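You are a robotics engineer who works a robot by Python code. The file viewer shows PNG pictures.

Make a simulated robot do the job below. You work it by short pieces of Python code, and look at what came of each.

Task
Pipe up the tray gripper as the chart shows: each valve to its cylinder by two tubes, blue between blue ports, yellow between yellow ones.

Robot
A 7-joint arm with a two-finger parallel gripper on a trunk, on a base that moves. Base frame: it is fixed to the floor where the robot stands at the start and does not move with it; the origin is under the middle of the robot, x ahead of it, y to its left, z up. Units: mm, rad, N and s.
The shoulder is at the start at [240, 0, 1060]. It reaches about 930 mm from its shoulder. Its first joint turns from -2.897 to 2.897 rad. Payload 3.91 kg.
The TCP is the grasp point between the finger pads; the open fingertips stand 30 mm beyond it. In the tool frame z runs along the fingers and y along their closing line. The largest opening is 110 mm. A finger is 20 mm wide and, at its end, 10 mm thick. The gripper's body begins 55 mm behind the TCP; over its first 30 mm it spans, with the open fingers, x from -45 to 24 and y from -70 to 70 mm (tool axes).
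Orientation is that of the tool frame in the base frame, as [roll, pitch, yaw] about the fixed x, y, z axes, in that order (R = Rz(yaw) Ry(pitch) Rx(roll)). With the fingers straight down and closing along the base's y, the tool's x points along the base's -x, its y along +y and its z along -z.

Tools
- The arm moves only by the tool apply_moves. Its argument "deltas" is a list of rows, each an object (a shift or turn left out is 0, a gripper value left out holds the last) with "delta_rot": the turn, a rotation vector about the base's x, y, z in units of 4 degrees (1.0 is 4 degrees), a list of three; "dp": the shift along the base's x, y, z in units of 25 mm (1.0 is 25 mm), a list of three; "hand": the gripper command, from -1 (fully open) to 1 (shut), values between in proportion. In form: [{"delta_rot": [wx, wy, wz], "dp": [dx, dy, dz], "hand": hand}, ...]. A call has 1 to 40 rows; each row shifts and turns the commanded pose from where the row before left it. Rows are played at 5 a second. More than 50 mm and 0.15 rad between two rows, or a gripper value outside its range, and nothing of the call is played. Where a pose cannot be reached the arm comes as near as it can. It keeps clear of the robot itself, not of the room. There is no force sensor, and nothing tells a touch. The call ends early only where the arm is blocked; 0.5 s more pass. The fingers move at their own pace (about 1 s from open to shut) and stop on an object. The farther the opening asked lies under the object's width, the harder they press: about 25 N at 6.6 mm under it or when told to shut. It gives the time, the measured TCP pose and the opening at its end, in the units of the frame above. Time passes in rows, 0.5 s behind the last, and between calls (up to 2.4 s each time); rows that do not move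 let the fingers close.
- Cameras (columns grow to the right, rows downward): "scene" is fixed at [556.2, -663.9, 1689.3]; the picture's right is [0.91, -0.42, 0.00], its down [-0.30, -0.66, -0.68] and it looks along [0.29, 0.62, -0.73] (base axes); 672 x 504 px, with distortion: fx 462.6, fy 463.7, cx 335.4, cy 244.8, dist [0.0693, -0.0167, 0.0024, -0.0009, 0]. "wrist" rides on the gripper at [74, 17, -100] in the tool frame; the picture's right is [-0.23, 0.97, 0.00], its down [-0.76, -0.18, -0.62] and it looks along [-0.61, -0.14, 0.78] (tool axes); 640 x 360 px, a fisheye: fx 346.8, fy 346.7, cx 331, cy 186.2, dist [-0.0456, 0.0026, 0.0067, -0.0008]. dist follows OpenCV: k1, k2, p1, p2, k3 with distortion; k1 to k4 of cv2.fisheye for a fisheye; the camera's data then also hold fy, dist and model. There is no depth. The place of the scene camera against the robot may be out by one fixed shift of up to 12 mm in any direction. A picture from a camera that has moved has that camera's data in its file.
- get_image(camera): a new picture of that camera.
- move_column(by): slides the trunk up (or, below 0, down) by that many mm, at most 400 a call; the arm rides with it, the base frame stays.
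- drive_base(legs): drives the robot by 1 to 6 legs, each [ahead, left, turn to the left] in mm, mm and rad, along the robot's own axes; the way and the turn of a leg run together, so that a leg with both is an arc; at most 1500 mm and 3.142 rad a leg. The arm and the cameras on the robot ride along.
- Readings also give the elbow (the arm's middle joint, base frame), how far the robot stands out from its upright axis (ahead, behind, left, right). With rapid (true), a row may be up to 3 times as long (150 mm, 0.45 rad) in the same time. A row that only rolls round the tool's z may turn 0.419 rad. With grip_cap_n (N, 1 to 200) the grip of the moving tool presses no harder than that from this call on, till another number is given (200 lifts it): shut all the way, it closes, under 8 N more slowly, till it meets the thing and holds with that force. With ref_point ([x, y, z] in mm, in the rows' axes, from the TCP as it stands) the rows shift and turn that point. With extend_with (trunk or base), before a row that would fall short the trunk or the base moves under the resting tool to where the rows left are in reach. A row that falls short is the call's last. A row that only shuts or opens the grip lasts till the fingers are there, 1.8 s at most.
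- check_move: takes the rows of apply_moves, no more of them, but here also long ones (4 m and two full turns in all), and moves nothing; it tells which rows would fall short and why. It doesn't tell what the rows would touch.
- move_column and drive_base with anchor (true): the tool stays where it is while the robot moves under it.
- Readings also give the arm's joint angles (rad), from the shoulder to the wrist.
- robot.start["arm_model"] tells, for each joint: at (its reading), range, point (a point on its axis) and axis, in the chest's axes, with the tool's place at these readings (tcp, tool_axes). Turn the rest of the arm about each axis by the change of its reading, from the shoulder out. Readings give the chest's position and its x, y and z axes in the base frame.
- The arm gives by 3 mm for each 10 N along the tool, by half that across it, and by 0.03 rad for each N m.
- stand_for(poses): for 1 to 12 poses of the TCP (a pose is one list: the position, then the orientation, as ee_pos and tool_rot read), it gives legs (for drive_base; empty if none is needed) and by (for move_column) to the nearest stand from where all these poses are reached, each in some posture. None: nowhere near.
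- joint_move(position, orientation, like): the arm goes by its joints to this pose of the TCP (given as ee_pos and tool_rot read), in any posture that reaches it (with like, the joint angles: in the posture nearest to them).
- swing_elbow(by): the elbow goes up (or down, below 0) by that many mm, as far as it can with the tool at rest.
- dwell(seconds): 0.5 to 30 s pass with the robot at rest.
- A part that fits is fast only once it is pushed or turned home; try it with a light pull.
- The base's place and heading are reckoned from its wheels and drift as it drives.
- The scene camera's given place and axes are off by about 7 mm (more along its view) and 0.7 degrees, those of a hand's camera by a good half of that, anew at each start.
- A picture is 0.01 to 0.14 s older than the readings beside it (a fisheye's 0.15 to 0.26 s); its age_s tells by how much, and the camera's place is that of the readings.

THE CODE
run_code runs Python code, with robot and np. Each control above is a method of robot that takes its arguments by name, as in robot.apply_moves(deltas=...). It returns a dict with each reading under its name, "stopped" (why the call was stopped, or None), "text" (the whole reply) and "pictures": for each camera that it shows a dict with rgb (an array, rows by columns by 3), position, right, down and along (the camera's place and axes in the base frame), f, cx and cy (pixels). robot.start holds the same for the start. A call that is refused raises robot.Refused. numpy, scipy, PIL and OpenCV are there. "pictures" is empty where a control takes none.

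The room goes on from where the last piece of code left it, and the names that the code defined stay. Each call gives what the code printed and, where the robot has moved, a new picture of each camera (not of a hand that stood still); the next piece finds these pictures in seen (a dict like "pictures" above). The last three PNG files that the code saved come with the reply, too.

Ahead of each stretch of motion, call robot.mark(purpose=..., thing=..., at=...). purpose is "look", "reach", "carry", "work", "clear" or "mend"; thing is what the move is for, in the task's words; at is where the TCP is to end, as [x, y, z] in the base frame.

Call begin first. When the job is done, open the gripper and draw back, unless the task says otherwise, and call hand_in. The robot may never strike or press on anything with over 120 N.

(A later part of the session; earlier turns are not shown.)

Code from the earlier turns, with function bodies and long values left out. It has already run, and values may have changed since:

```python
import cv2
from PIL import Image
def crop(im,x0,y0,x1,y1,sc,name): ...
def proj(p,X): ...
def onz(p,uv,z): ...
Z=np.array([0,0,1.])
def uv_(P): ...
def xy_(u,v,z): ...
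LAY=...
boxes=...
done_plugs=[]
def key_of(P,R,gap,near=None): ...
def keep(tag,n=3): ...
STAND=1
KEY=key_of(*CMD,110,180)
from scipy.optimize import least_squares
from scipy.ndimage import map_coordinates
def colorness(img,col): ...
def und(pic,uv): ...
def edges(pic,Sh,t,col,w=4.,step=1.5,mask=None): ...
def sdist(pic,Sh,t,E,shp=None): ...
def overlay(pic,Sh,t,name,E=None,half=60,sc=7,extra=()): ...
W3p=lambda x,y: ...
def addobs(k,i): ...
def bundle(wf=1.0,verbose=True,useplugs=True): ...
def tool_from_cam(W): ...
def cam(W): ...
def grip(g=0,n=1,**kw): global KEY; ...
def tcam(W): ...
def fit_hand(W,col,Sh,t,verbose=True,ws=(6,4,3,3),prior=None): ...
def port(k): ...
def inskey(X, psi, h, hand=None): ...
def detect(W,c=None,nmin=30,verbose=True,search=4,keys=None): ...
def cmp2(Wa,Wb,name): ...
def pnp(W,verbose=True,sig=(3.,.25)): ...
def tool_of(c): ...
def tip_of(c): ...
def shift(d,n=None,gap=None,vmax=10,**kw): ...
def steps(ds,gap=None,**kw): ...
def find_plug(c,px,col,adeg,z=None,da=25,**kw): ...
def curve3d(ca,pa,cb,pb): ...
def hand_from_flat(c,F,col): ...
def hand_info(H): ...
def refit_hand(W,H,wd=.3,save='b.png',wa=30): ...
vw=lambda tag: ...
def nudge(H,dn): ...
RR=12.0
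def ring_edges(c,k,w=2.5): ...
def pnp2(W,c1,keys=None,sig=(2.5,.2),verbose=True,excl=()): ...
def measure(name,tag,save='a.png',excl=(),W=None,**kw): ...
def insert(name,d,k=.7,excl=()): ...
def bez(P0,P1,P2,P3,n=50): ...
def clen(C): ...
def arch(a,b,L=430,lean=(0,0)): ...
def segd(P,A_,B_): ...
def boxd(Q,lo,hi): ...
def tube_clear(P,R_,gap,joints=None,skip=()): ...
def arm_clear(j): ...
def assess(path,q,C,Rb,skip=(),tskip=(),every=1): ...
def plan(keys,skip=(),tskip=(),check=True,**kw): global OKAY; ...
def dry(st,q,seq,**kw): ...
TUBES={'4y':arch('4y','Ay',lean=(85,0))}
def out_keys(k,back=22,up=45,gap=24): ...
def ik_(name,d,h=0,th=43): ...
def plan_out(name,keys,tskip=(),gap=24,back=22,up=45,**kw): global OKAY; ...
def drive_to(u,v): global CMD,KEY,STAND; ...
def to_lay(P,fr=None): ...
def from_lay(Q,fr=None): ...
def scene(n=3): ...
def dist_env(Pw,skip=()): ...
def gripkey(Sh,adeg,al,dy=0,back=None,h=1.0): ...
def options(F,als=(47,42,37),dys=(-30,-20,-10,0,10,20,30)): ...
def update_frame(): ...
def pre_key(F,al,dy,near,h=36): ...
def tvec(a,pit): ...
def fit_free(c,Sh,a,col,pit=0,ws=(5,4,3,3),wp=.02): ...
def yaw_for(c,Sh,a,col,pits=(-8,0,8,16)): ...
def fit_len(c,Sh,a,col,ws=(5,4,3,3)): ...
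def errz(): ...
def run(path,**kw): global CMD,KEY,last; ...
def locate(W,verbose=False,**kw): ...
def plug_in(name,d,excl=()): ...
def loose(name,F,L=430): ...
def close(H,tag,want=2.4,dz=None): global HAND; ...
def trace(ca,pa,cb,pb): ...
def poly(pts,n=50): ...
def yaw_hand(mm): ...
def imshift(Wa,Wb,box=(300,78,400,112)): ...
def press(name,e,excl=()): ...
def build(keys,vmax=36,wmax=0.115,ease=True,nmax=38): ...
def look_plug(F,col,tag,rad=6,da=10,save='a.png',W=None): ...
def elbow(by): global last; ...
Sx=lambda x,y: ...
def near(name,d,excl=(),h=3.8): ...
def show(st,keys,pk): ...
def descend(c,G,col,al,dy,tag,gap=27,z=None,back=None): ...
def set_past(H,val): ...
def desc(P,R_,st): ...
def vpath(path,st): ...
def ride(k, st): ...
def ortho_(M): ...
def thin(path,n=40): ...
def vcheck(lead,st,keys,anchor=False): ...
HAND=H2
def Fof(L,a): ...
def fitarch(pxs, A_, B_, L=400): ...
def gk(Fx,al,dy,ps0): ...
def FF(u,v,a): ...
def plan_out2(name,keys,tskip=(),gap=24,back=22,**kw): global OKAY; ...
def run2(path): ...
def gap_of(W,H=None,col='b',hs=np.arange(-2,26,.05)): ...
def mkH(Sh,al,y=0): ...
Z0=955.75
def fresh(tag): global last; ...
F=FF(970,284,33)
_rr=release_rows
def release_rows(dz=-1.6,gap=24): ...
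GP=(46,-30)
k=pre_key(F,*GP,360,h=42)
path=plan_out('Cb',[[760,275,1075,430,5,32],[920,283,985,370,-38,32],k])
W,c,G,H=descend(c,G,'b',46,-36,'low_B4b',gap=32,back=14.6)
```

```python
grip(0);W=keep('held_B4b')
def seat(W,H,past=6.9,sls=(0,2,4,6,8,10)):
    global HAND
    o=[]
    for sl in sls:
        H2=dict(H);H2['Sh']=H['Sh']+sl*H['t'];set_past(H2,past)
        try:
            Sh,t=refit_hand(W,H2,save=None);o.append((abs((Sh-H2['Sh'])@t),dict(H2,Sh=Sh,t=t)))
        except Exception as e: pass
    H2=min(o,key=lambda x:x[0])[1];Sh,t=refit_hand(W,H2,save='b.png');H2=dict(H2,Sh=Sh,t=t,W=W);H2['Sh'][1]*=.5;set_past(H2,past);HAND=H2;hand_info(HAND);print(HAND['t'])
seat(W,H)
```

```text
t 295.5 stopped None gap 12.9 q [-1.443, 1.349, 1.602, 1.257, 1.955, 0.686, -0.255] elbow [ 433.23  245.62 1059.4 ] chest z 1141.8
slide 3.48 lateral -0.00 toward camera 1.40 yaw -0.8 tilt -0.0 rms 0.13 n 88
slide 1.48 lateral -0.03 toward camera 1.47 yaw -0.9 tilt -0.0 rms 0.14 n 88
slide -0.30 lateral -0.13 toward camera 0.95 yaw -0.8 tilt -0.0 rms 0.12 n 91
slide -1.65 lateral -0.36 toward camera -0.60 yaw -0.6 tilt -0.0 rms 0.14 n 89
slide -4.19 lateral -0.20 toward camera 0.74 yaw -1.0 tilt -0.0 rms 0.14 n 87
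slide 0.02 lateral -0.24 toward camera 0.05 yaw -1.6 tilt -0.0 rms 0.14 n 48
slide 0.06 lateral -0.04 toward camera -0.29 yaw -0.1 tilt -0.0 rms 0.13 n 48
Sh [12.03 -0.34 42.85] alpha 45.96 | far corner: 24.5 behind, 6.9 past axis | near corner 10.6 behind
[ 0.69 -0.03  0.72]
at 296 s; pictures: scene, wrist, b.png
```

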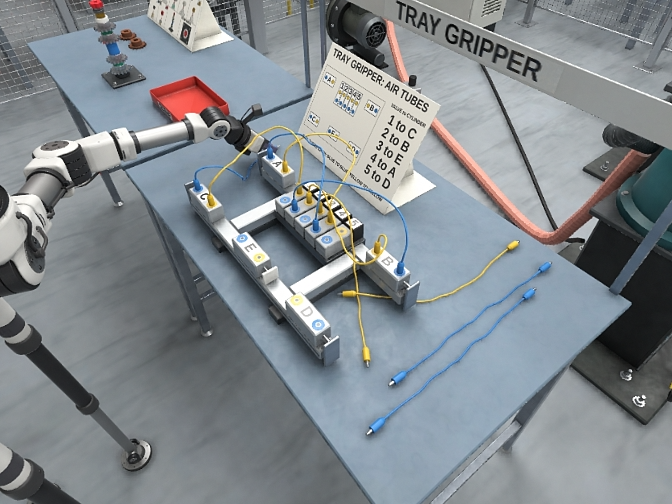

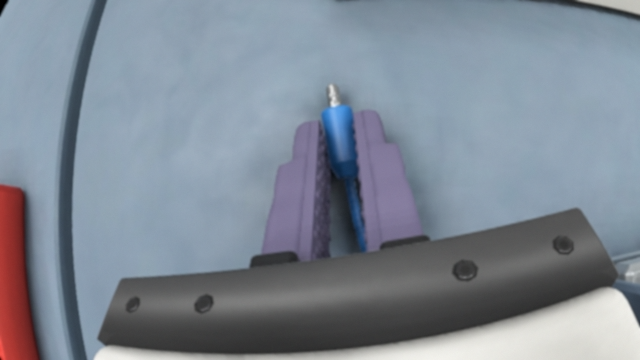

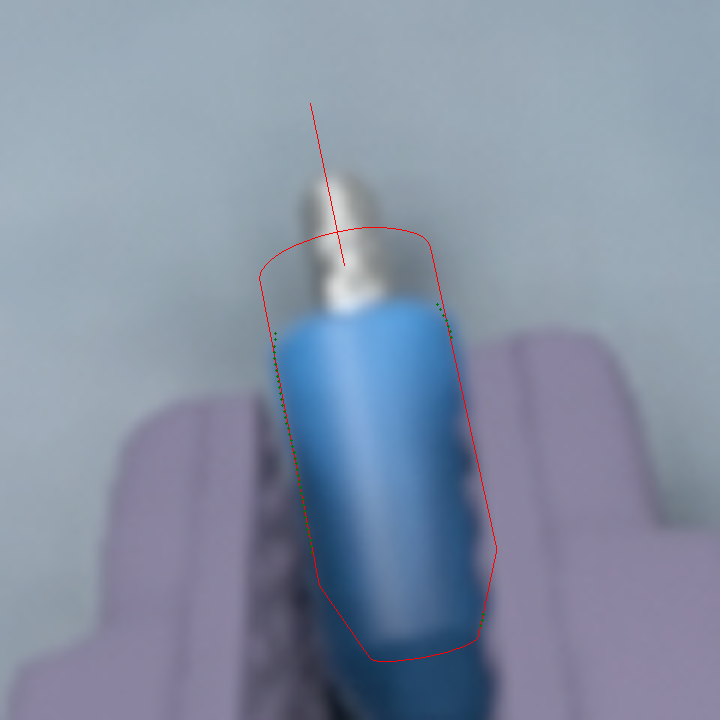

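```python
seat(W,H,sls=(3,4));Sc=scene(5);crop(Sc['rgb'],180,120,320,215,7.5,'a.png');print(boxes)
```

```text
slide 0.62 lateral -0.09 toward camera 1.13 yaw -0.9 tilt -0.0 rms 0.14 n 89
slide -0.30 lateral -0.13 toward camera 0.95 yaw -0.8 tilt -0.0 rms 0.12 n 91
slide 0.18 lateral -0.07 toward camera -0.45 yaw 0.1 tilt -0.0 rms 0.13 n 86
Sh [ 7.94 -0.22 38.63] alpha 45.96 | far corner: 18.7 behind, 6.9 past axis | near corner 4.8 behind
[ 0.7  -0.01  0.72]
{'table': (575, 1290, -690, 1800, 700, 849.7), 'valves': (795, 878, -215, -7, 848.0, np.float64(941.224145368693)), 'sol': (878, 914, -215, -7, 848.0, np.float64(946.224145368693)), 'A': (860, 900, 50, 180, 848.0, np.float64(942.224145368693)), 'B': (860, 900, -410, -275, 848.0, np.float64(942.224145368693)), 'C': (649, 687, 50, 180, 848.0, np.float64(942.224145368693)), 'D': (649, 687, -410, -275, 848.0, np.float64(942.224145368693)), 'E': (649, 687, -197, -60, 848.0, np.float64(942.224145368693)), 'bf': (650, 686, -400, 180, 848.0, 903), 'bb': (862, 898, -400, 180, 848.0, 903), 'c1': (668, 880, -5, 35, 848.0, 903), 'c2': (668, 880, -258, -218, 848.0, 903), 'f1': (630, 700, -5, 35, 848.0, 870), 'f2': (630, 700, -258, -218, 848.0, 870), 'sign': (1265, 1320, -700, 500, 1180, 1330), 'spost': (1255, 1300, -670, -630, 848.0, 1330)}
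at 296 s; pictures: b.png, a.png
```

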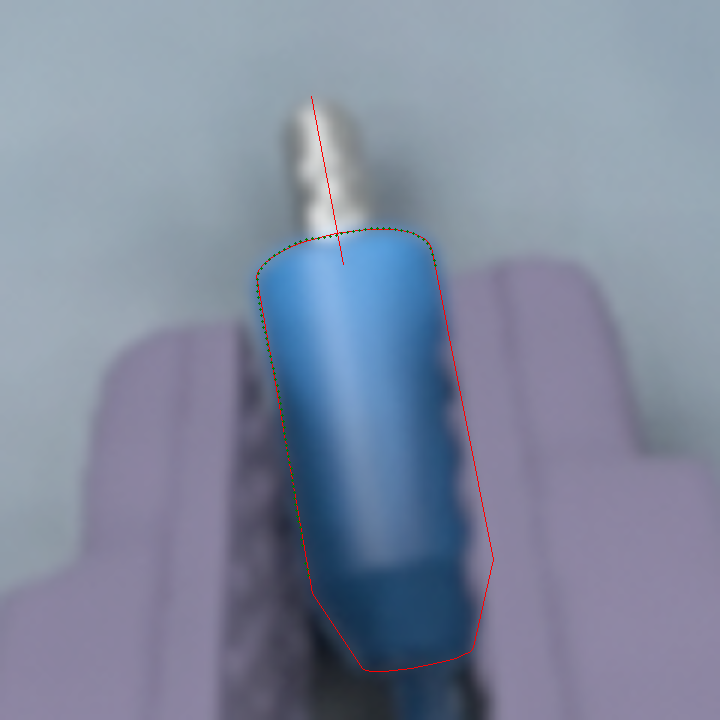

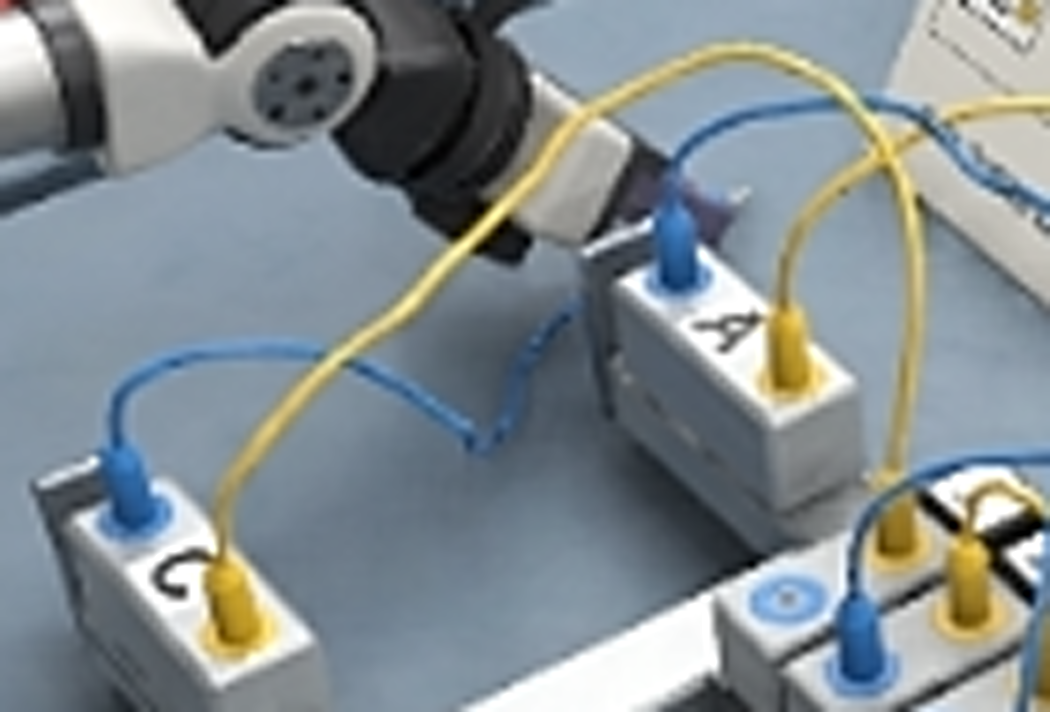

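```python
for ps in (195,205,215):
    k=inskey(port('1b'),ps,16);k2=inskey(port('1b'),ps,-14)
    path=plan([[948,285,925,365,-44,0],[900,245,1060,345,-30,0],[815,70,1170,280,0,0],[795,-35,1095,ps+12,36,0],k,k2],tskip=('Cb',))
```

```text
36 rows; hand {'body': (16.4, 'A', 0), 'cam': (29.3, 'E', 35), 'fing': (4.3, 'valves', 35)} | tubes (3.8, 'Cy', 'body', 33) | arm (78.9, 'C', 0) | ik err 0.0 margin (0.14, 6, 19) q [-1.34  1.69  1.69  2.23  2.33  1.31  1.6 ] elbow [ 467.  234. 1180.]
check: every row is in reach
34 rows; hand {'body': (16.5, 'A', 0), 'cam': (29.3, 'E', 33), 'fing': (4.3, 'valves', 33)} | tubes (14.4, 'Bb', 'fing', 33) | arm (79.1, 'C', 0) | ik err 0.0 margin (0.14, 6, 19) q [-1.24  1.76  1.73  2.19  2.29  1.42  1.39] elbow [ 493.  211. 1203.]
check: every row is in reach
33 rows; hand {'body': (16.4, 'A', 0), 'cam': (30.3, 'E', 32), 'fing': (3.7, 'p2b', 32)} | tubes (10.9, 'Bb', 'fing', 32) | arm (79.0, 'C', 0) | ik err 0.0 margin (0.14, 2, 24) q [-1.15  1.81  1.76  2.14  2.21  1.51  1.21] elbow [ 516.  187. 1220.]
check: every row is in reach
at 296 s; pictures: scene, wrist
```

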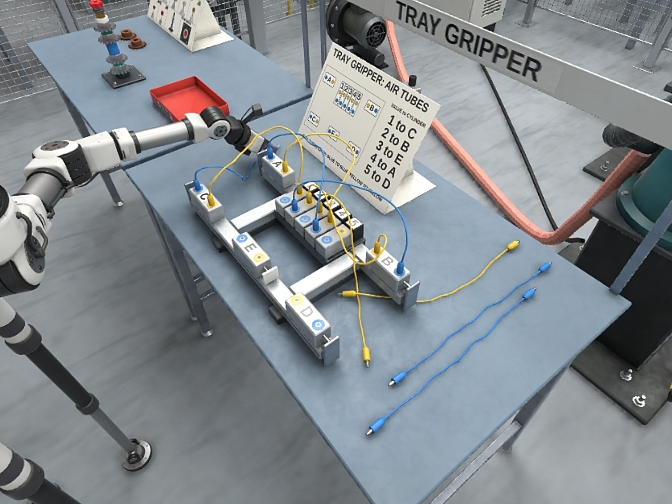

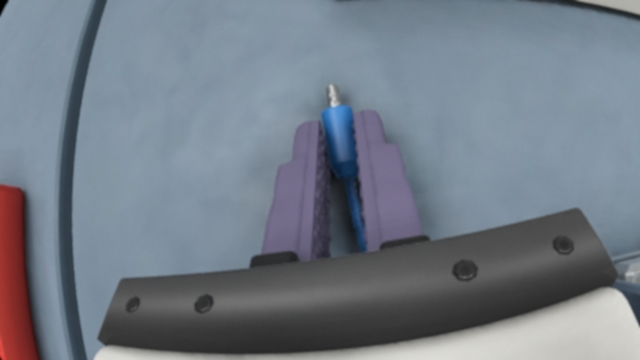

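```python
def near(name,d,excl=(),h=3.8):
    dz=d[2]-h;steps([[-d[0]*.6,-d[1]*.6,-dz*.5],[-d[0]*.2,-d[1]*.2,-dz*.38],[0,0,-dz*.12],[0,0,0]]);return measure(name,'near_'+name,excl=excl,save=None)
def plug_in(name,d,excl=(),over=7.0,ten=1.6):
    global Z0
    W,c,d=near(name,d,excl)
    if np.hypot(*d[:2])>3: print('far off');return None
    Z0=KEY[2]-(d[2]+14);col=name[1]
    robot.mark(purpose='work',thing='push tube end home in port '+name,at=[float(x) for x in port(name)+[0,0,30]])
    tot=d[2]+7.5;h1=min(max(d[2]-1,.5),2.5)
    steps([[-d[0]*.7,-d[1]*.7,-h1]]+[[0,0,-(tot-h1)/3]]*3);W,c,e=measure(name,'in_'+name,save='a.png',excl=excl);g=gap_of(W,col=col)[0];print('gap in',g)
    if g>11.8: print('NOT ENTERED?');return None
    rest=KEY[2]-(Z0-over)
    steps([[0,0,-rest*f] for f in(.3,.28,.24,.18)]);W1=keep('home_'+name);g1=gap_of(W1,col=col)[0];zr=key_of(W1['P'],W1['R'],0,KEY[3])[2]
    print('home gap %.2f  neutral by picture %.1f by reading %.1f'%(g1,Z0,zr))
    if g1>1.0: print('NOT HOME?');cmp2(W1,W1,'b.png');return None
    Z0=.6*Z0+.4*zr;return pull(name,Z0+ten-KEY[2],'pull_'+name)
def pull(name,up,tag):
    steps([[0,0,up*f] for f in((.45,.4,.15,0) if up>4 else (.7,.3,0))]);W=keep(tag);W1=vw('home_'+name);col=name[1]
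    g,g1=gap_of(W,col=col)[0],gap_of(W1,col=col)[0];k=key_of(W['P'],W['R'],0,KEY[3])
    print('HOLDS' if g-g1<.5 else 'SLID','rise %.2f tension %.1f read err %.1f dtheta %.2f'%(g-g1,KEY[2]-Z0,k[2]-KEY[2],k[4]-KEY[4]));cmp2(W1,W,'b.png');return g-g1
k=inskey(port('1b'),203,16)
robot.mark(purpose='carry',thing='blue tube from cylinder C to valve 1 blue port',at=[float(x) for x in xy_(*k[:3])])
path=plan([[948,285,925,365,-44,0],[900,245,1060,345,-30,0],[815,70,1170,280,0,0],[795,-35,1095,215,36,0],k],tskip=('Cb',))
if OKAY:
    run(path);W,c,d=measure('1b','pre_1b');Sc=scene();crop(Sc['rgb'],170,80,430,300,4,'b.png')
```

```text
34 rows; hand {'body': (16.4, 'A', 0), 'fing': (15.1, 'table', 0)} | tubes (14.3, 'Cy', 'body', 33) | arm (78.9, 'C', 0) | ik err 0.0 margin (0.14, 6, 19) q [-1.28  1.79  1.65  2.2   2.22  1.41  1.46] elbow [ 482.  216. 1216.]
check: every row is in reach
t 303.0 gap 12.9 err uvz [-1.92 -1.04  0.61] elbow [ 484.  218. 1212.] q [-1.27  1.76  1.65  2.2   2.24  1.44  1.46]
pnp2 {'1b': 64, '3b': 64, '5b': 42, '5y': 43} shift [ 2.46 -2.16  1.68] rot [-0.03  0.   -0.24] bias [0.03 0.04] med 0.06 sd [0.19 0.21 0.16]
tip - port [ 1.93 -3.26 17.92] (away from camera 0.50, sideways -3.75) axis deg [ 0.27 -0.58]
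at 303 s; pictures: scene, wrist, a.png, b.png
```

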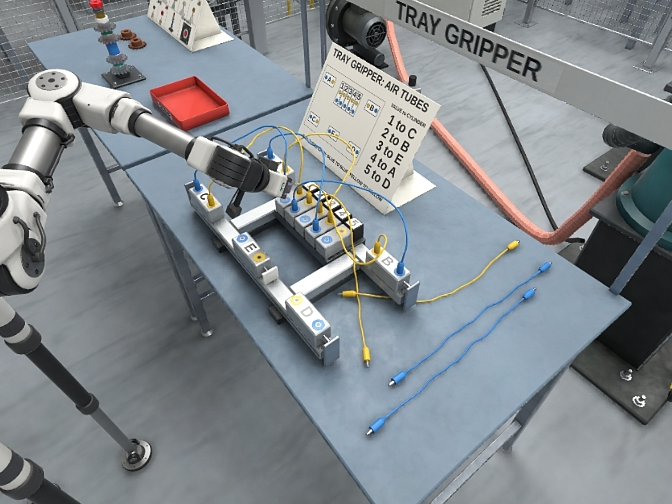

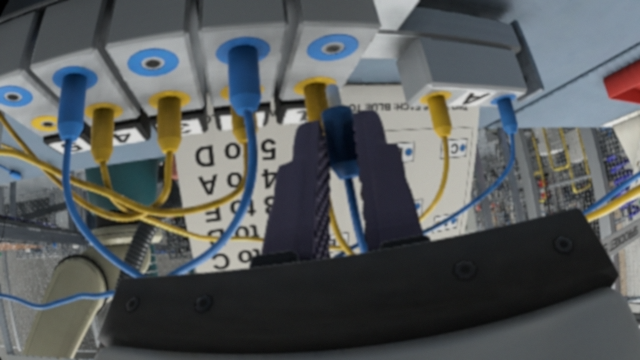

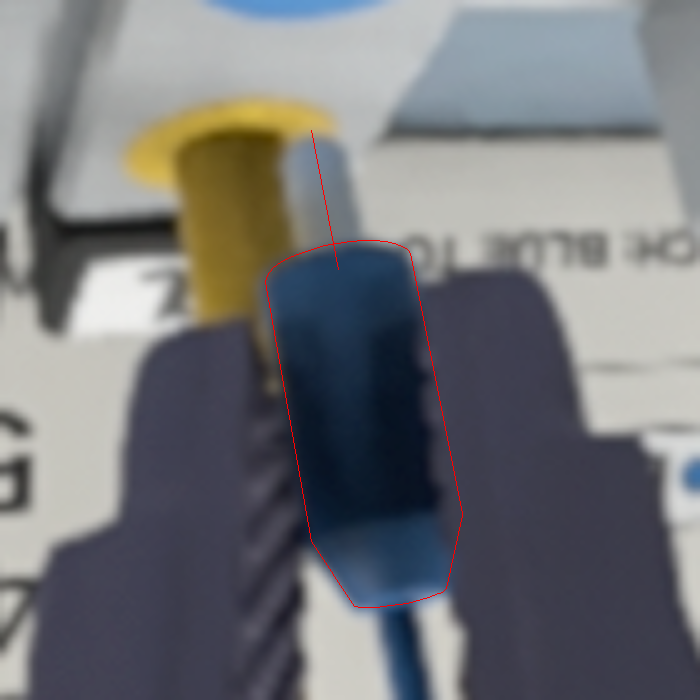

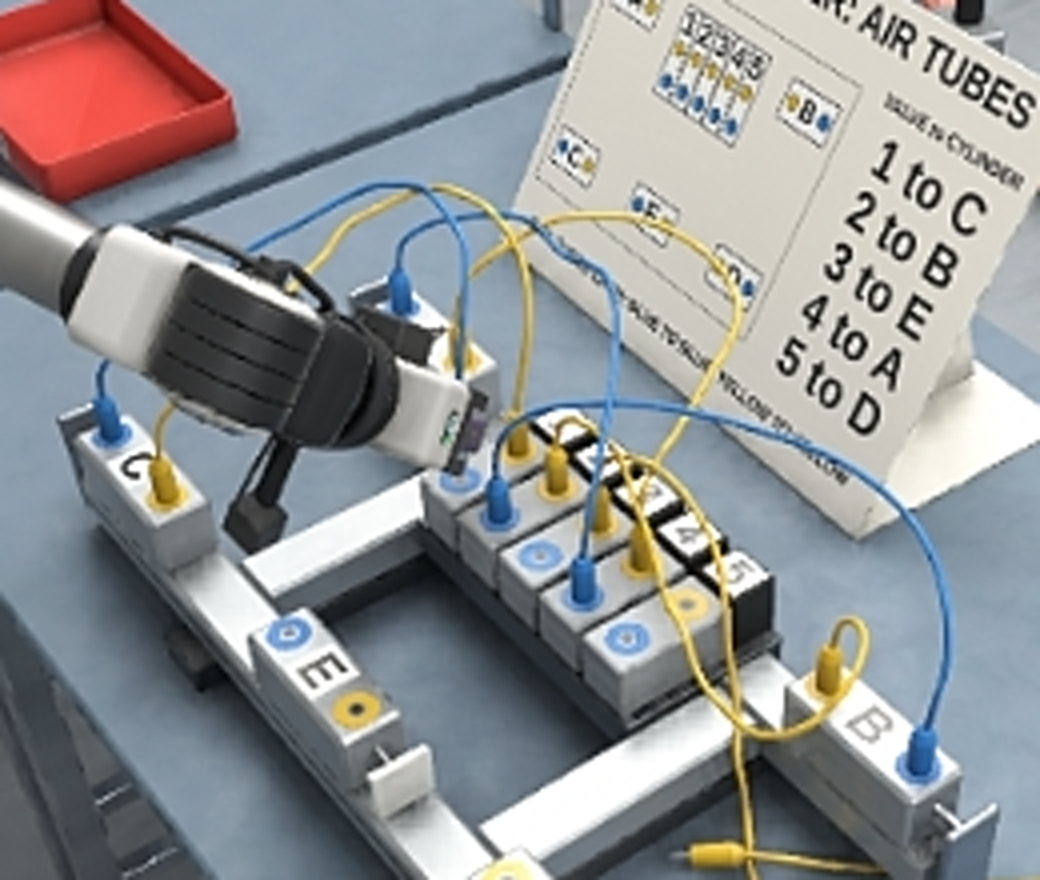

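```python
yaw_hand(.35)
r=plug_in('1b',d,over=10,ten=1.8)
if r is not None and r<.5: r=pull('1b',1.7,'pull2_1b')
```

```text
t 304.1 gap 12.9 err uvz [-0.5   0.19 -0.77] elbow [ 488.  219. 1202.] q [-1.28  1.75  1.68  2.21  2.27  1.42  1.45]
pnp2 {'1b': 59, '3b': 64, '5b': 35, '5y': 41} shift [ 1.24 -2.1   0.77] rot [-0.08 -0.17 -0.09] bias [0.03 0.12] med 0.09 sd [0.22 0.25 0.18]
tip - port [0.19 0.11 1.27] (away from camera 0.21, sideways 0.03) axis deg [-0.1   0.06]
t 305.3 gap 12.9 err uvz [-1.35  0.49 -0.1 ] elbow [ 486.  220. 1199.] q [-1.27  1.74  1.7   2.21  2.29  1.42  1.44]
pnp2 {'1b': 58, '3b': 64, '5b': 33, '5y': 40} shift [ 2.19 -2.24  0.74] rot [-0.04 -0.19  0.03] bias [0.05 0.13] med 0.10 sd [0.24 0.25 0.17]
tip - port [-0.07  0.42 -5.72] (away from camera 0.09, sideways 0.41) axis deg [-0.04  0.18]
gap in 8.500000000000009
t 306.2 gap 12.9 err uvz [-0.86 -1.78  9.2 ] elbow [ 492.  218. 1194.] q [-1.26  1.73  1.73  2.21  2.34  1.42  1.42]
home gap -0.40  neutral by picture 958.9 by reading 958.4
t 307.1 gap 12.6 err uvz [ 0.   -0.75 -1.19] elbow [ 487.  223. 1198.] q [-1.27  1.74  1.72  2.2   2.3   1.42  1.43]
HOLDS rise 0.25 tension 1.8 read err -1.2 dtheta -0.15
t 307.8 gap 12.6 err uvz [ 0.22 -0.7  -2.79] elbow [ 489.  221. 1196.] q [-1.27  1.74  1.71  2.2   2.3   1.41  1.44]
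HOLDS rise 0.45 tension 3.5 read err -2.9 dtheta -0.38
at 308 s; pictures: scene, wrist, a.png, b.png
```

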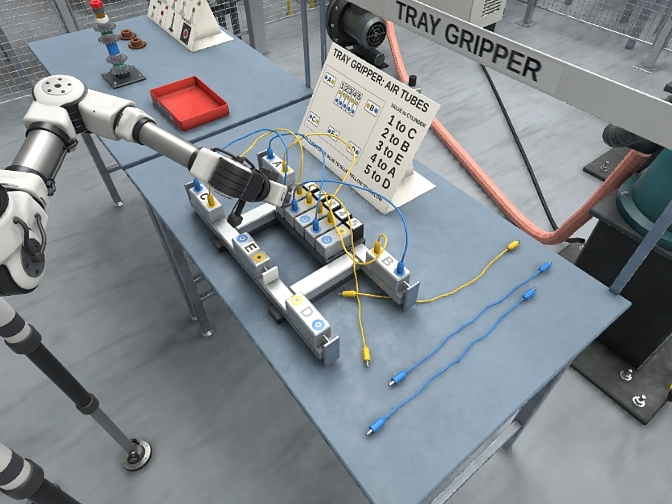

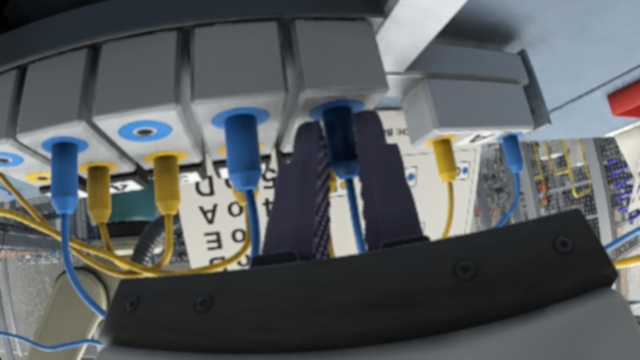

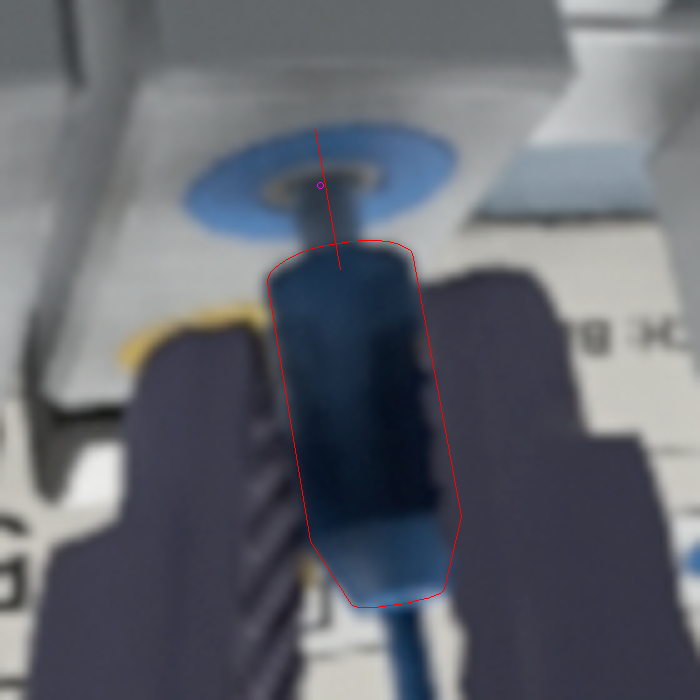

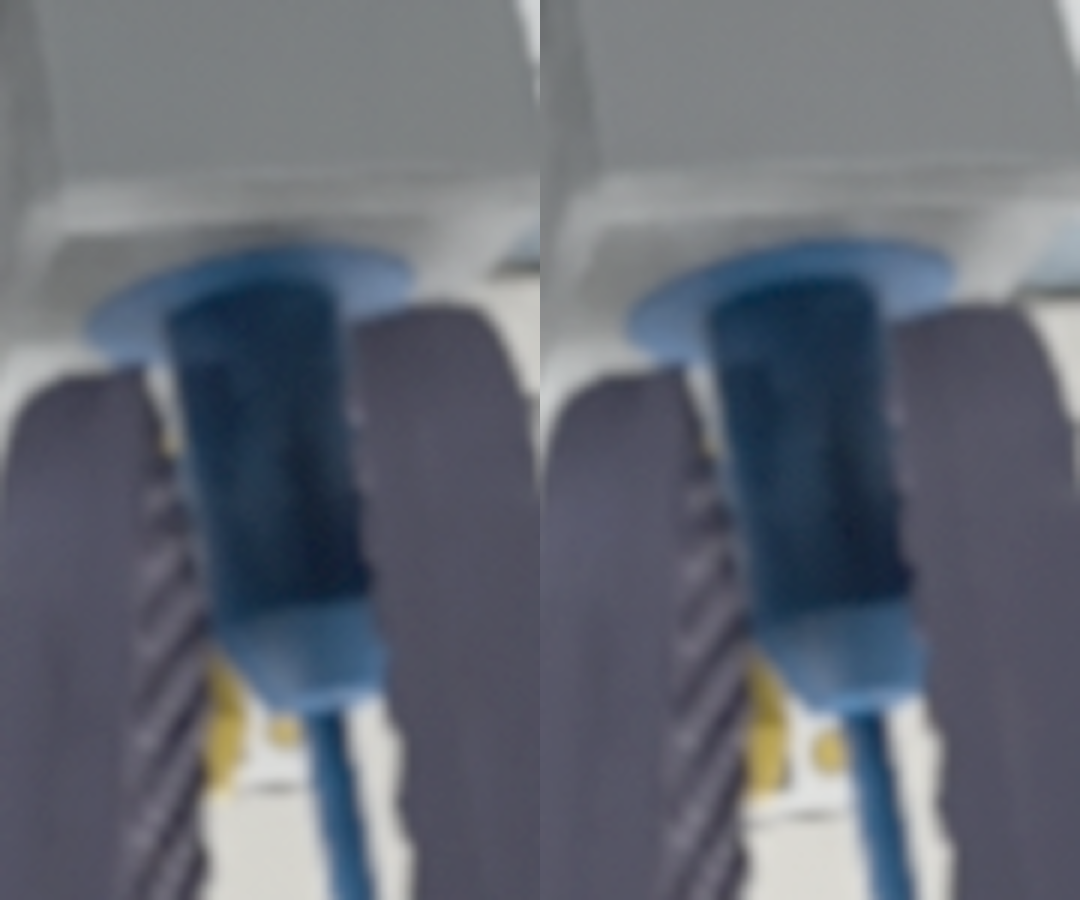

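```python
r=pull('1b',1.5,'pull3_1b')
```

```text
t 308.6 gap 12.6 err uvz [ 0.26 -0.09 -2.89] elbow [ 487.  220. 1197.] q [-1.27  1.74  1.71  2.2   2.29  1.41  1.44]
SLID rise 0.55 tension 5.0 read err -3.1 dtheta -0.61
at 309 s; pictures: scene, wrist, b.png
```

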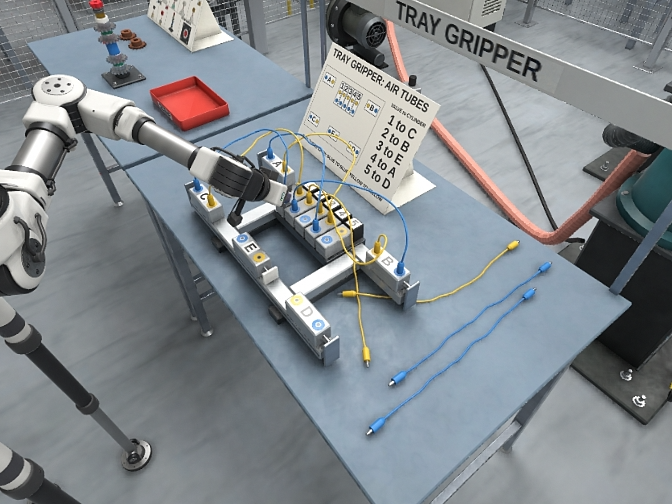

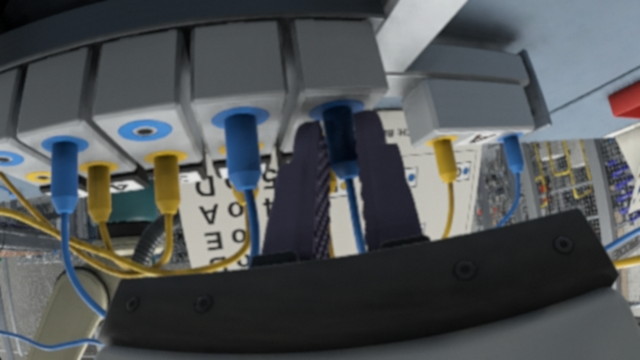

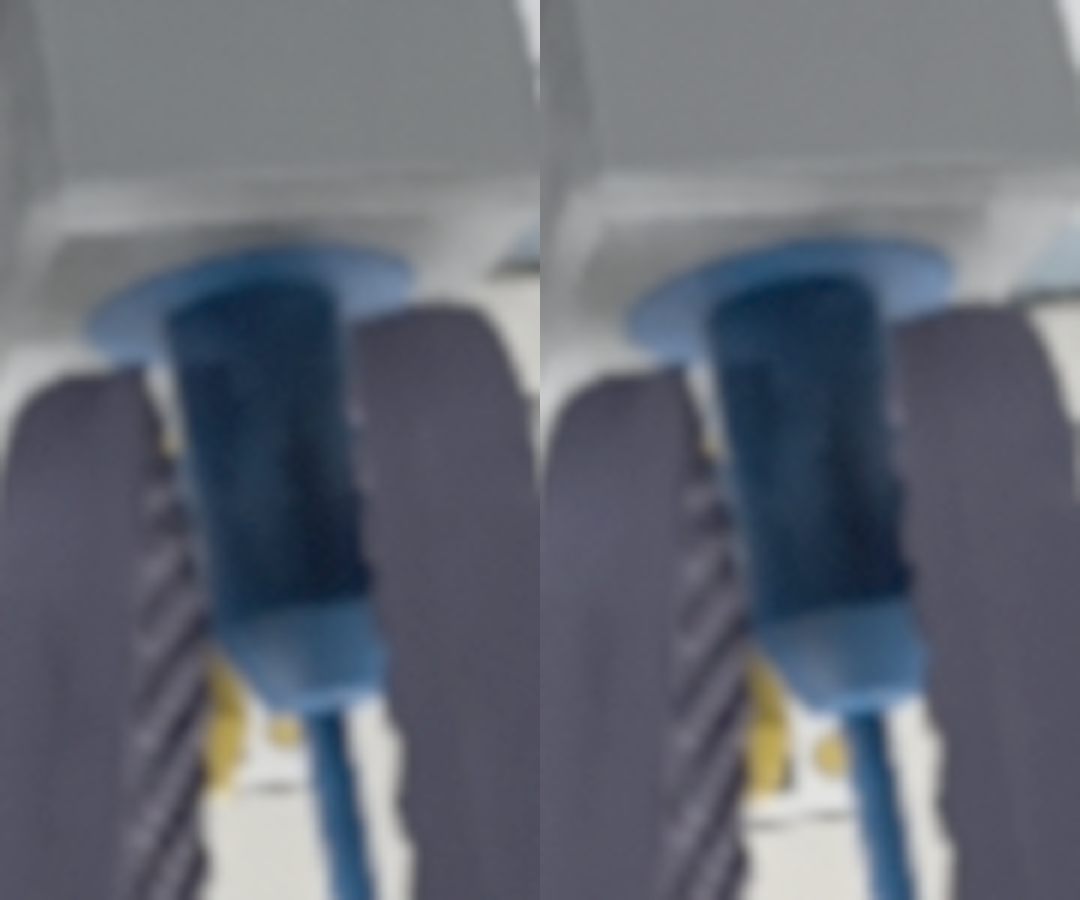

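```python
W=fresh('pull4_1b');print([ (tg,round(gap_of(vw(tg))[0],2),np.round(key_of(vw(tg)['P'],vw(tg)['R'],0,203),2)[[2,4]].tolist()) for tg in ('near_1b','home_1b','pull_1b','pull2_1b','pull3_1b','pull4_1b')],KEY)
cmp2(vw('pull2_1b'),W,'b.png')
```

```text
[('near_1b', np.float64(15.55), [973.38, 44.0]), ('home_1b', np.float64(-0.4), [958.37, 45.09]), ('pull_1b', np.float64(-0.15), [959.25, 43.89]), ('pull2_1b', np.float64(0.05), [959.28, 43.66]), ('pull3_1b', np.float64(0.15), [960.62, 43.43]), ('pull4_1b', np.float64(1.45), [960.24, 43.49])] [806.8331522407644, -26.333678646368423, 963.6776519211134, 203.0, 44.04490275439978, 0.0]
at 309 s; pictures: scene, wrist, b.png
```

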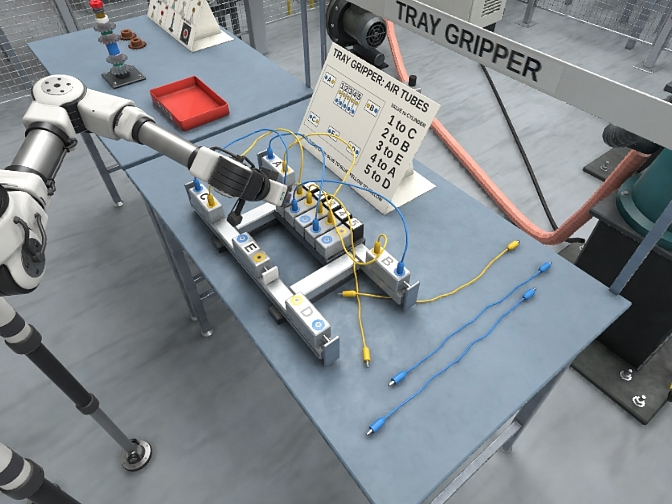

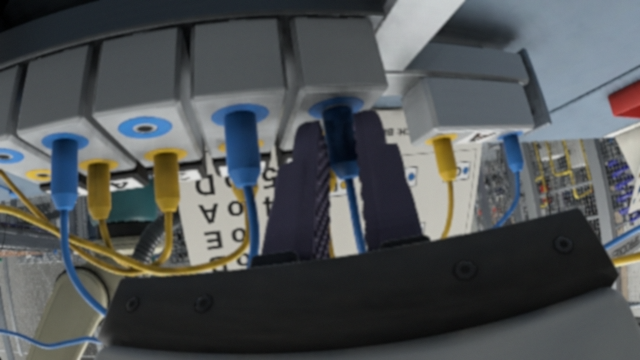

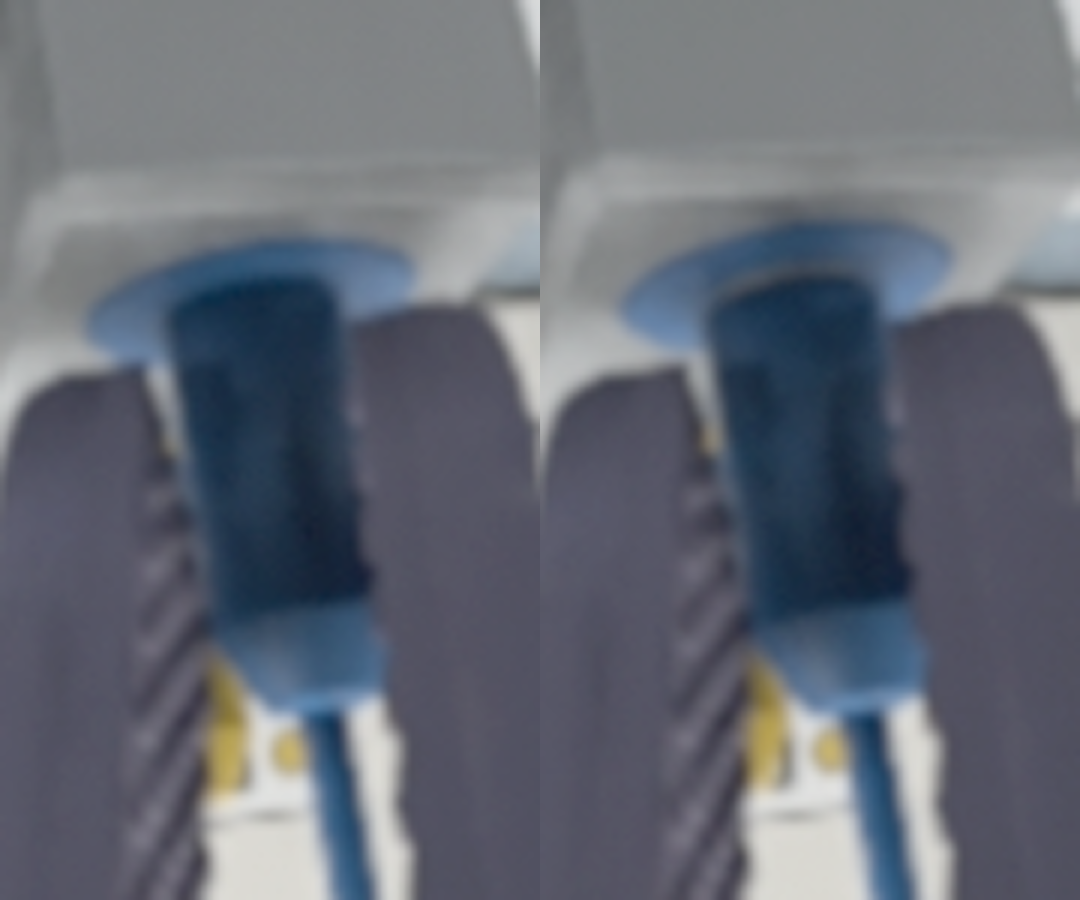

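```python
Z0=959.0;rest=KEY[2]-(Z0-7)
steps([[0,0,-rest*f] for f in(.35,.3,.22,.13)]);W1=keep('home_1b');print(gap_of(W1),key_of(W1['P'],W1['R'],0,203)[2])
r=pull('1b',Z0+1.5-KEY[2],'pull5_1b')
# seated gaps of the neighbours, from plug outline against the port
def seatgap(W,c,n,save=None):
    X=port(n);t=-Z;x=np.zeros(3)
    for w in(3,2.5,2):
        E=edges(c,X+x,t,n[1],w,step=1.0);a,b=proj(c,[X+x,X+x+30*Z]);dd=b-a;al=(E-a)@dd/(dd@dd);E=E[al>.35]
        f=least_squares(lambda y:np.r_[sdist(c,X+y,t,E),y[:2]*1.0],x,loss='cauchy',f_scale=.4);x=f.x
    if save: overlay(c,X+x,t,save,E,half=60,sc=6)
    return np.round(x,2),len(E),round(float(np.median(abs(f.fun))),2)
for tg,ns in (('near_1b',['2b','4b','3y','4y','Ay','Ab']),('pre_1b',['1y','2b','4b','3y','4y']),('clear3_Cb',['Cy']),('pre_Cb',['Cy']),('near_4b',['2b','2y','3y','By']),('near_1y',['2b','3y','4y','Ay'])):
    w=vw(tg);c=pnp2(w,locate(w),verbose=False) if tg[-2:] in('1b',) else None
    if c is None:
        dp=list(done_plugs);done_plugs[:]=dp[:dp.index(tg[-2:])];c=pnp2(w,locate(w),verbose=False) if w['stand']==STAND else None;done_plugs[:]=dp
    if c is not None: print(tg,[(n,seatgap(w,c,n,'a.png' if n=='Cy' else None)) for n in ns])
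```

```text
t 310.3 gap 12.6 err uvz [-1.13 -1.61  6.39] elbow [ 486.  216. 1192.] q [-1.27  1.72  1.72  2.21  2.33  1.42  1.43]
(np.float64(-0.4499999999999986), np.float64(0.08907235428302474)) 958.606489550667
t 311.1 gap 12.6 err uvz [-0.57  0.31 -1.31] elbow [ 486.  219. 1194.] q [-1.27  1.73  1.71  2.21  2.3   1.42  1.44]
HOLDS rise 0.35 tension 1.5 read err -1.4 dtheta -0.16
near_1b [('2b', (array([-5.77, -1.83,  1.88]), 93, 0.13)), ('4b', (array([-8.79,  2.97,  2.55]), 99, 0.1)), ('3y', (array([-5.82, -0.49,  1.62]), 83, 0.06)), ('4y', (array([-10.49,   1.91,   2.5 ]), 83, 0.15)), ('Ay', (array([ 0.11, -1.57,  0.09]), 53, 0.04)), ('Ab', (array([-0.02, -2.88,  0.73]), 47, 0.07))]
pre_1b [('1y', (array([ 0.21, -0.58, -3.58]), 33, 0.07)), ('2b', (array([-4.97, -1.79,  2.52]), 95, 0.09)), ('4b', (array([-8.62,  2.81,  3.43]), 95, 0.11)), ('3y', (array([-6.67, -0.5 ,  1.99]), 82, 0.07)), ('4y', (array([-10.29,   1.68,   2.87]), 80, 0.13))]
clear3_Cb [('Cy', (array([-0.43, -0.14,  0.8 ]), 11, 0.05))]
pre_Cb [('Cy', (array([-3.35,  4.54,  1.71]), 69, 0.1))]
at 311 s; pictures: scene, wrist, b.png, a.png
```

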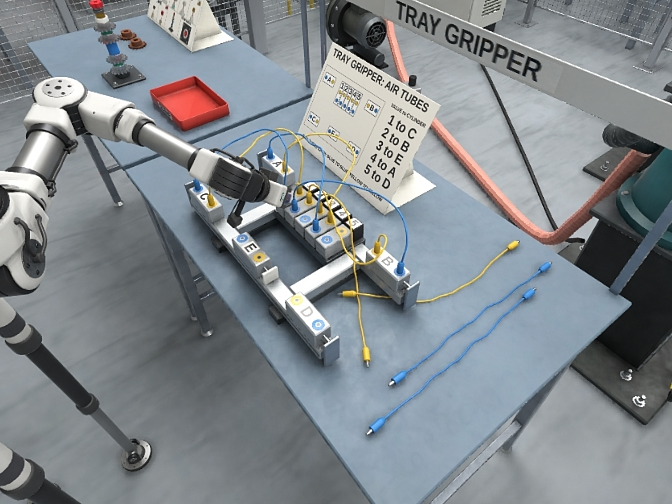

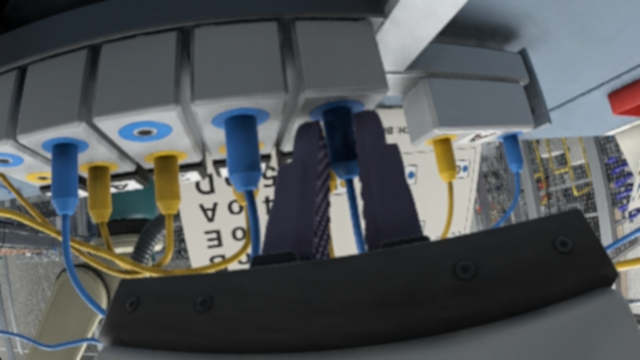

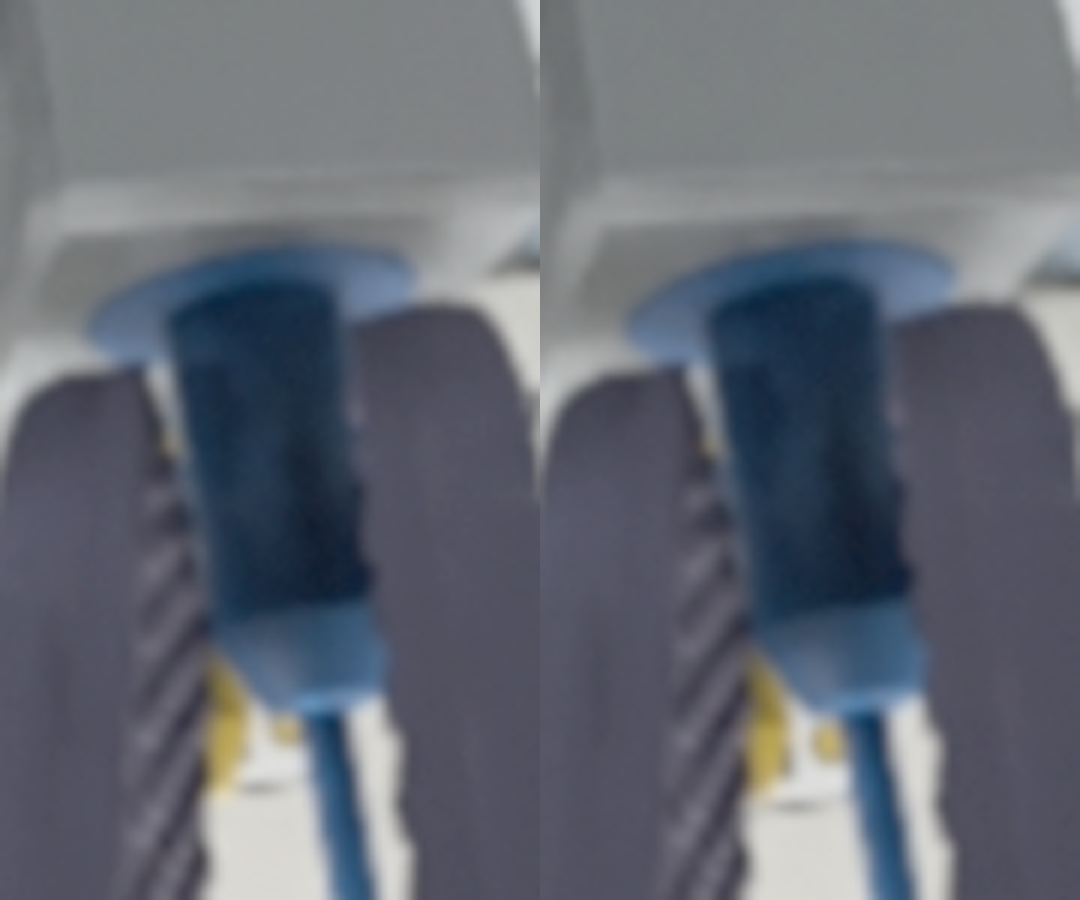

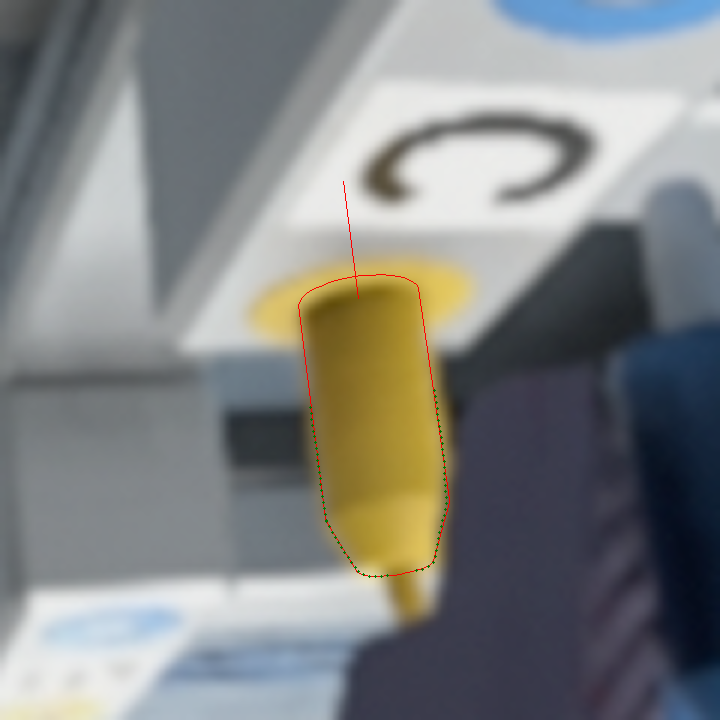

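```python
def rimgap(W,c,n,X=None):
    X=port(n) if X is None else X;v=c['position']-X;v[2]=0;v/=np.linalg.norm(v);y=np.cross(Z,v);Cn=colorness(W['rgb'],n[1]);L=W['rgb'].astype(float).mean(2);hs=np.arange(-6,6,.05)
    pr=np.mean([map_coordinates(Cn,proj(c,X+RR*(np.cos(a)*v+np.sin(a)*y)+hs[:,None]*Z).T[::-1],order=1) for a in np.radians([-25,-12,0,12,25])],0)
    g=np.gradient(gaussian_filter1d(pr,6));j=np.argmax(g*(hs<3));h0=hs[j]
    pl=np.mean([map_coordinates(L,proj(c,X+6.5*(np.cos(a)*v+np.sin(a)*y)+(hs[:,None]+h0)*Z).T[::-1],order=1) for a in np.radians([-25,-12,0,12,25])],0)
    g=-np.gradient(gaussian_filter1d(pl,6));m=(hs>-1.3)&(hs<3);j=np.argmax(np.where(m,g,-9));return round(hs[j],2),round(h0,1),int(np.linalg.norm(c['position']-X))
from scipy.ndimage import gaussian_filter1d
def camview(w):
    global STAND
    s0=STAND;STAND=w['stand'];dp=list(done_plugs);n=w['tag'].split('_')[-1]
    if n in dp: done_plugs[:]=dp[:dp.index(n)]
    try: c=pnp2(w,locate(w),verbose=False);ports={k:port(k) for k in LAY}
    finally: STAND=s0;done_plugs[:]=dp
    return c,ports
tiles=[]
for tg,ns in (('pre_1b',['1y','2b','4b','3y','4y','Ay','Ab']),('clear3_Cb',['Cy']),('pre_Cb',['Cy']),('pre_4b',['2b','2y','3y','By']),('pre_1y',['2b','2y','3y','4y','Ay']),('pre_Ab',['Ay'])):
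    w=vw(tg);c,ports=camview(w);print(tg,[(n,rimgap(w,c,n,ports[n])) for n in ns])
    for n in ns:
        x,y=proj(c,ports[n]);s=347/np.linalg.norm(c['position']-ports[n])*16;T=cv2.warpAffine(w['rgb'],np.array([[100/s,0,100-x*100/s],[0,100/s,70-y*100/s]]),(200,160),flags=cv2.INTER_CUBIC);cv2.putText(T,n,(2,150),0,.7,(255,0,0),2);tiles.append(T)
while len(tiles)%5: tiles.append(np.zeros_like(tiles[0]))
Image.fromarray(np.vstack([np.hstack(tiles[i:i+5]) for i in range(0,len(tiles),5)])).save('a.png')
```

```text
pre_1b [('1y', (np.float64(0.4), np.float64(0.1), 201)), ('2b', (np.float64(0.25), np.float64(-0.1), 159)), ('4b', (np.float64(0.3), np.float64(-0.1), 177)), ('3y', (np.float64(0.3), np.float64(-0.0), 199)), ('4y', (np.float64(0.3), np.float64(-0.0), 210)), ('Ay', (np.float64(0.35), np.float64(-0.4), 260)), ('Ab', (np.float64(0.5), np.float64(-0.6), 305))]
clear3_Cb [('Cy', (np.float64(0.5), np.float64(0.0), 220))]
pre_Cb [('Cy', (np.float64(0.35), np.float64(0.1), 228))]
pre_4b [('2b', (np.float64(0.3), np.float64(-0.1), 201)), ('2y', (np.float64(0.4), np.float64(-0.1), 232)), ('3y', (np.float64(0.35), np.float64(-0.1), 213)), ('By', (np.float64(0.5), np.float64(-0.3), 237))]
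pre_1y [('2b', (np.float64(-1.1), np.float64(1.1), 131)), ('2y', (np.float64(0.2), np.float64(-0.0), 165)), ('3y', (np.float64(0.25), np.float64(-0.0), 177)), ('4y', (np.float64(0.25), np.float64(-0.0), 197)), ('Ay', (np.float64(0.2), np.float64(-0.3), 213))]
pre_Ab [('Ay', (np.float64(0.45), np.float64(0.1), 217))]
at 311 s; pictures: a.png
```

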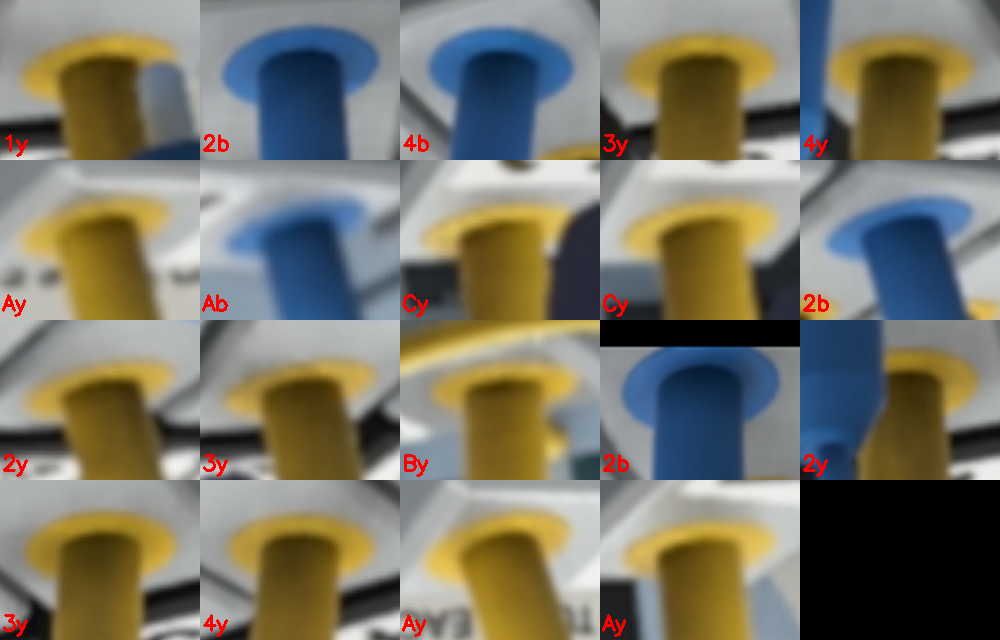

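```python
done_plugs.append('1b');update_frame();Sc=scene(7);crop(Sc['rgb'],280,170,570,450,3.7,'a.png')
LO={}
for n,px,col,hd in (('Y3a',(366,354),'y',236),('Y4a',(348,293),'y',145),('Y4b',(514,245),'y',0),('B2a',(398,378),'b',177),('B2b',(545,267),'b',0),('B3a',(376,425),'b',177),('B3b',(529,293),'b',0)):
    print(n,end=' ');Fx=find_plug(Sc,px,col,hd);LO[n]=(to_lay(Fx['Sh'])[0],Fx['a']-13.3)
for p in ((672,504),(336,504),(672,380),(500,504)): print(p,uv_(onz(Sc,p,0)).round())
```

```text
frame [-3.58  2.5  -0.29] 4
Y3a plug shoulder [ 721.75 -440.08  856.2 ] a 236.1 rms 0.18 27
Y4a plug shoulder [ 785.5  -282.78  856.2 ] a 144.2 rms 0.13 25
Y4b plug shoulder [1214.36 -424.17  856.2 ] a -0.8 rms 0.11 22
B2a plug shoulder [ 734.9  -506.03  856.2 ] a 179.8 rms 0.22 28
B2b plug shoulder [1215.31 -512.23  856.2 ] a -0.4 rms 0.08 22
B3a plug shoulder [ 640.84 -548.28  856.2 ] a 181.5 rms 0.25 30
B3b plug shoulder [1121.9  -536.87  856.2 ] a 1.5 rms 0.12 23
(672, 504) [ 1501. -1074.     0.]
(336, 504) [ 649. -428.    0.]
(672, 380) [1926. -874.    0.]
(500, 504) [1067. -750.    0.]
at 311 s; pictures: a.png
```

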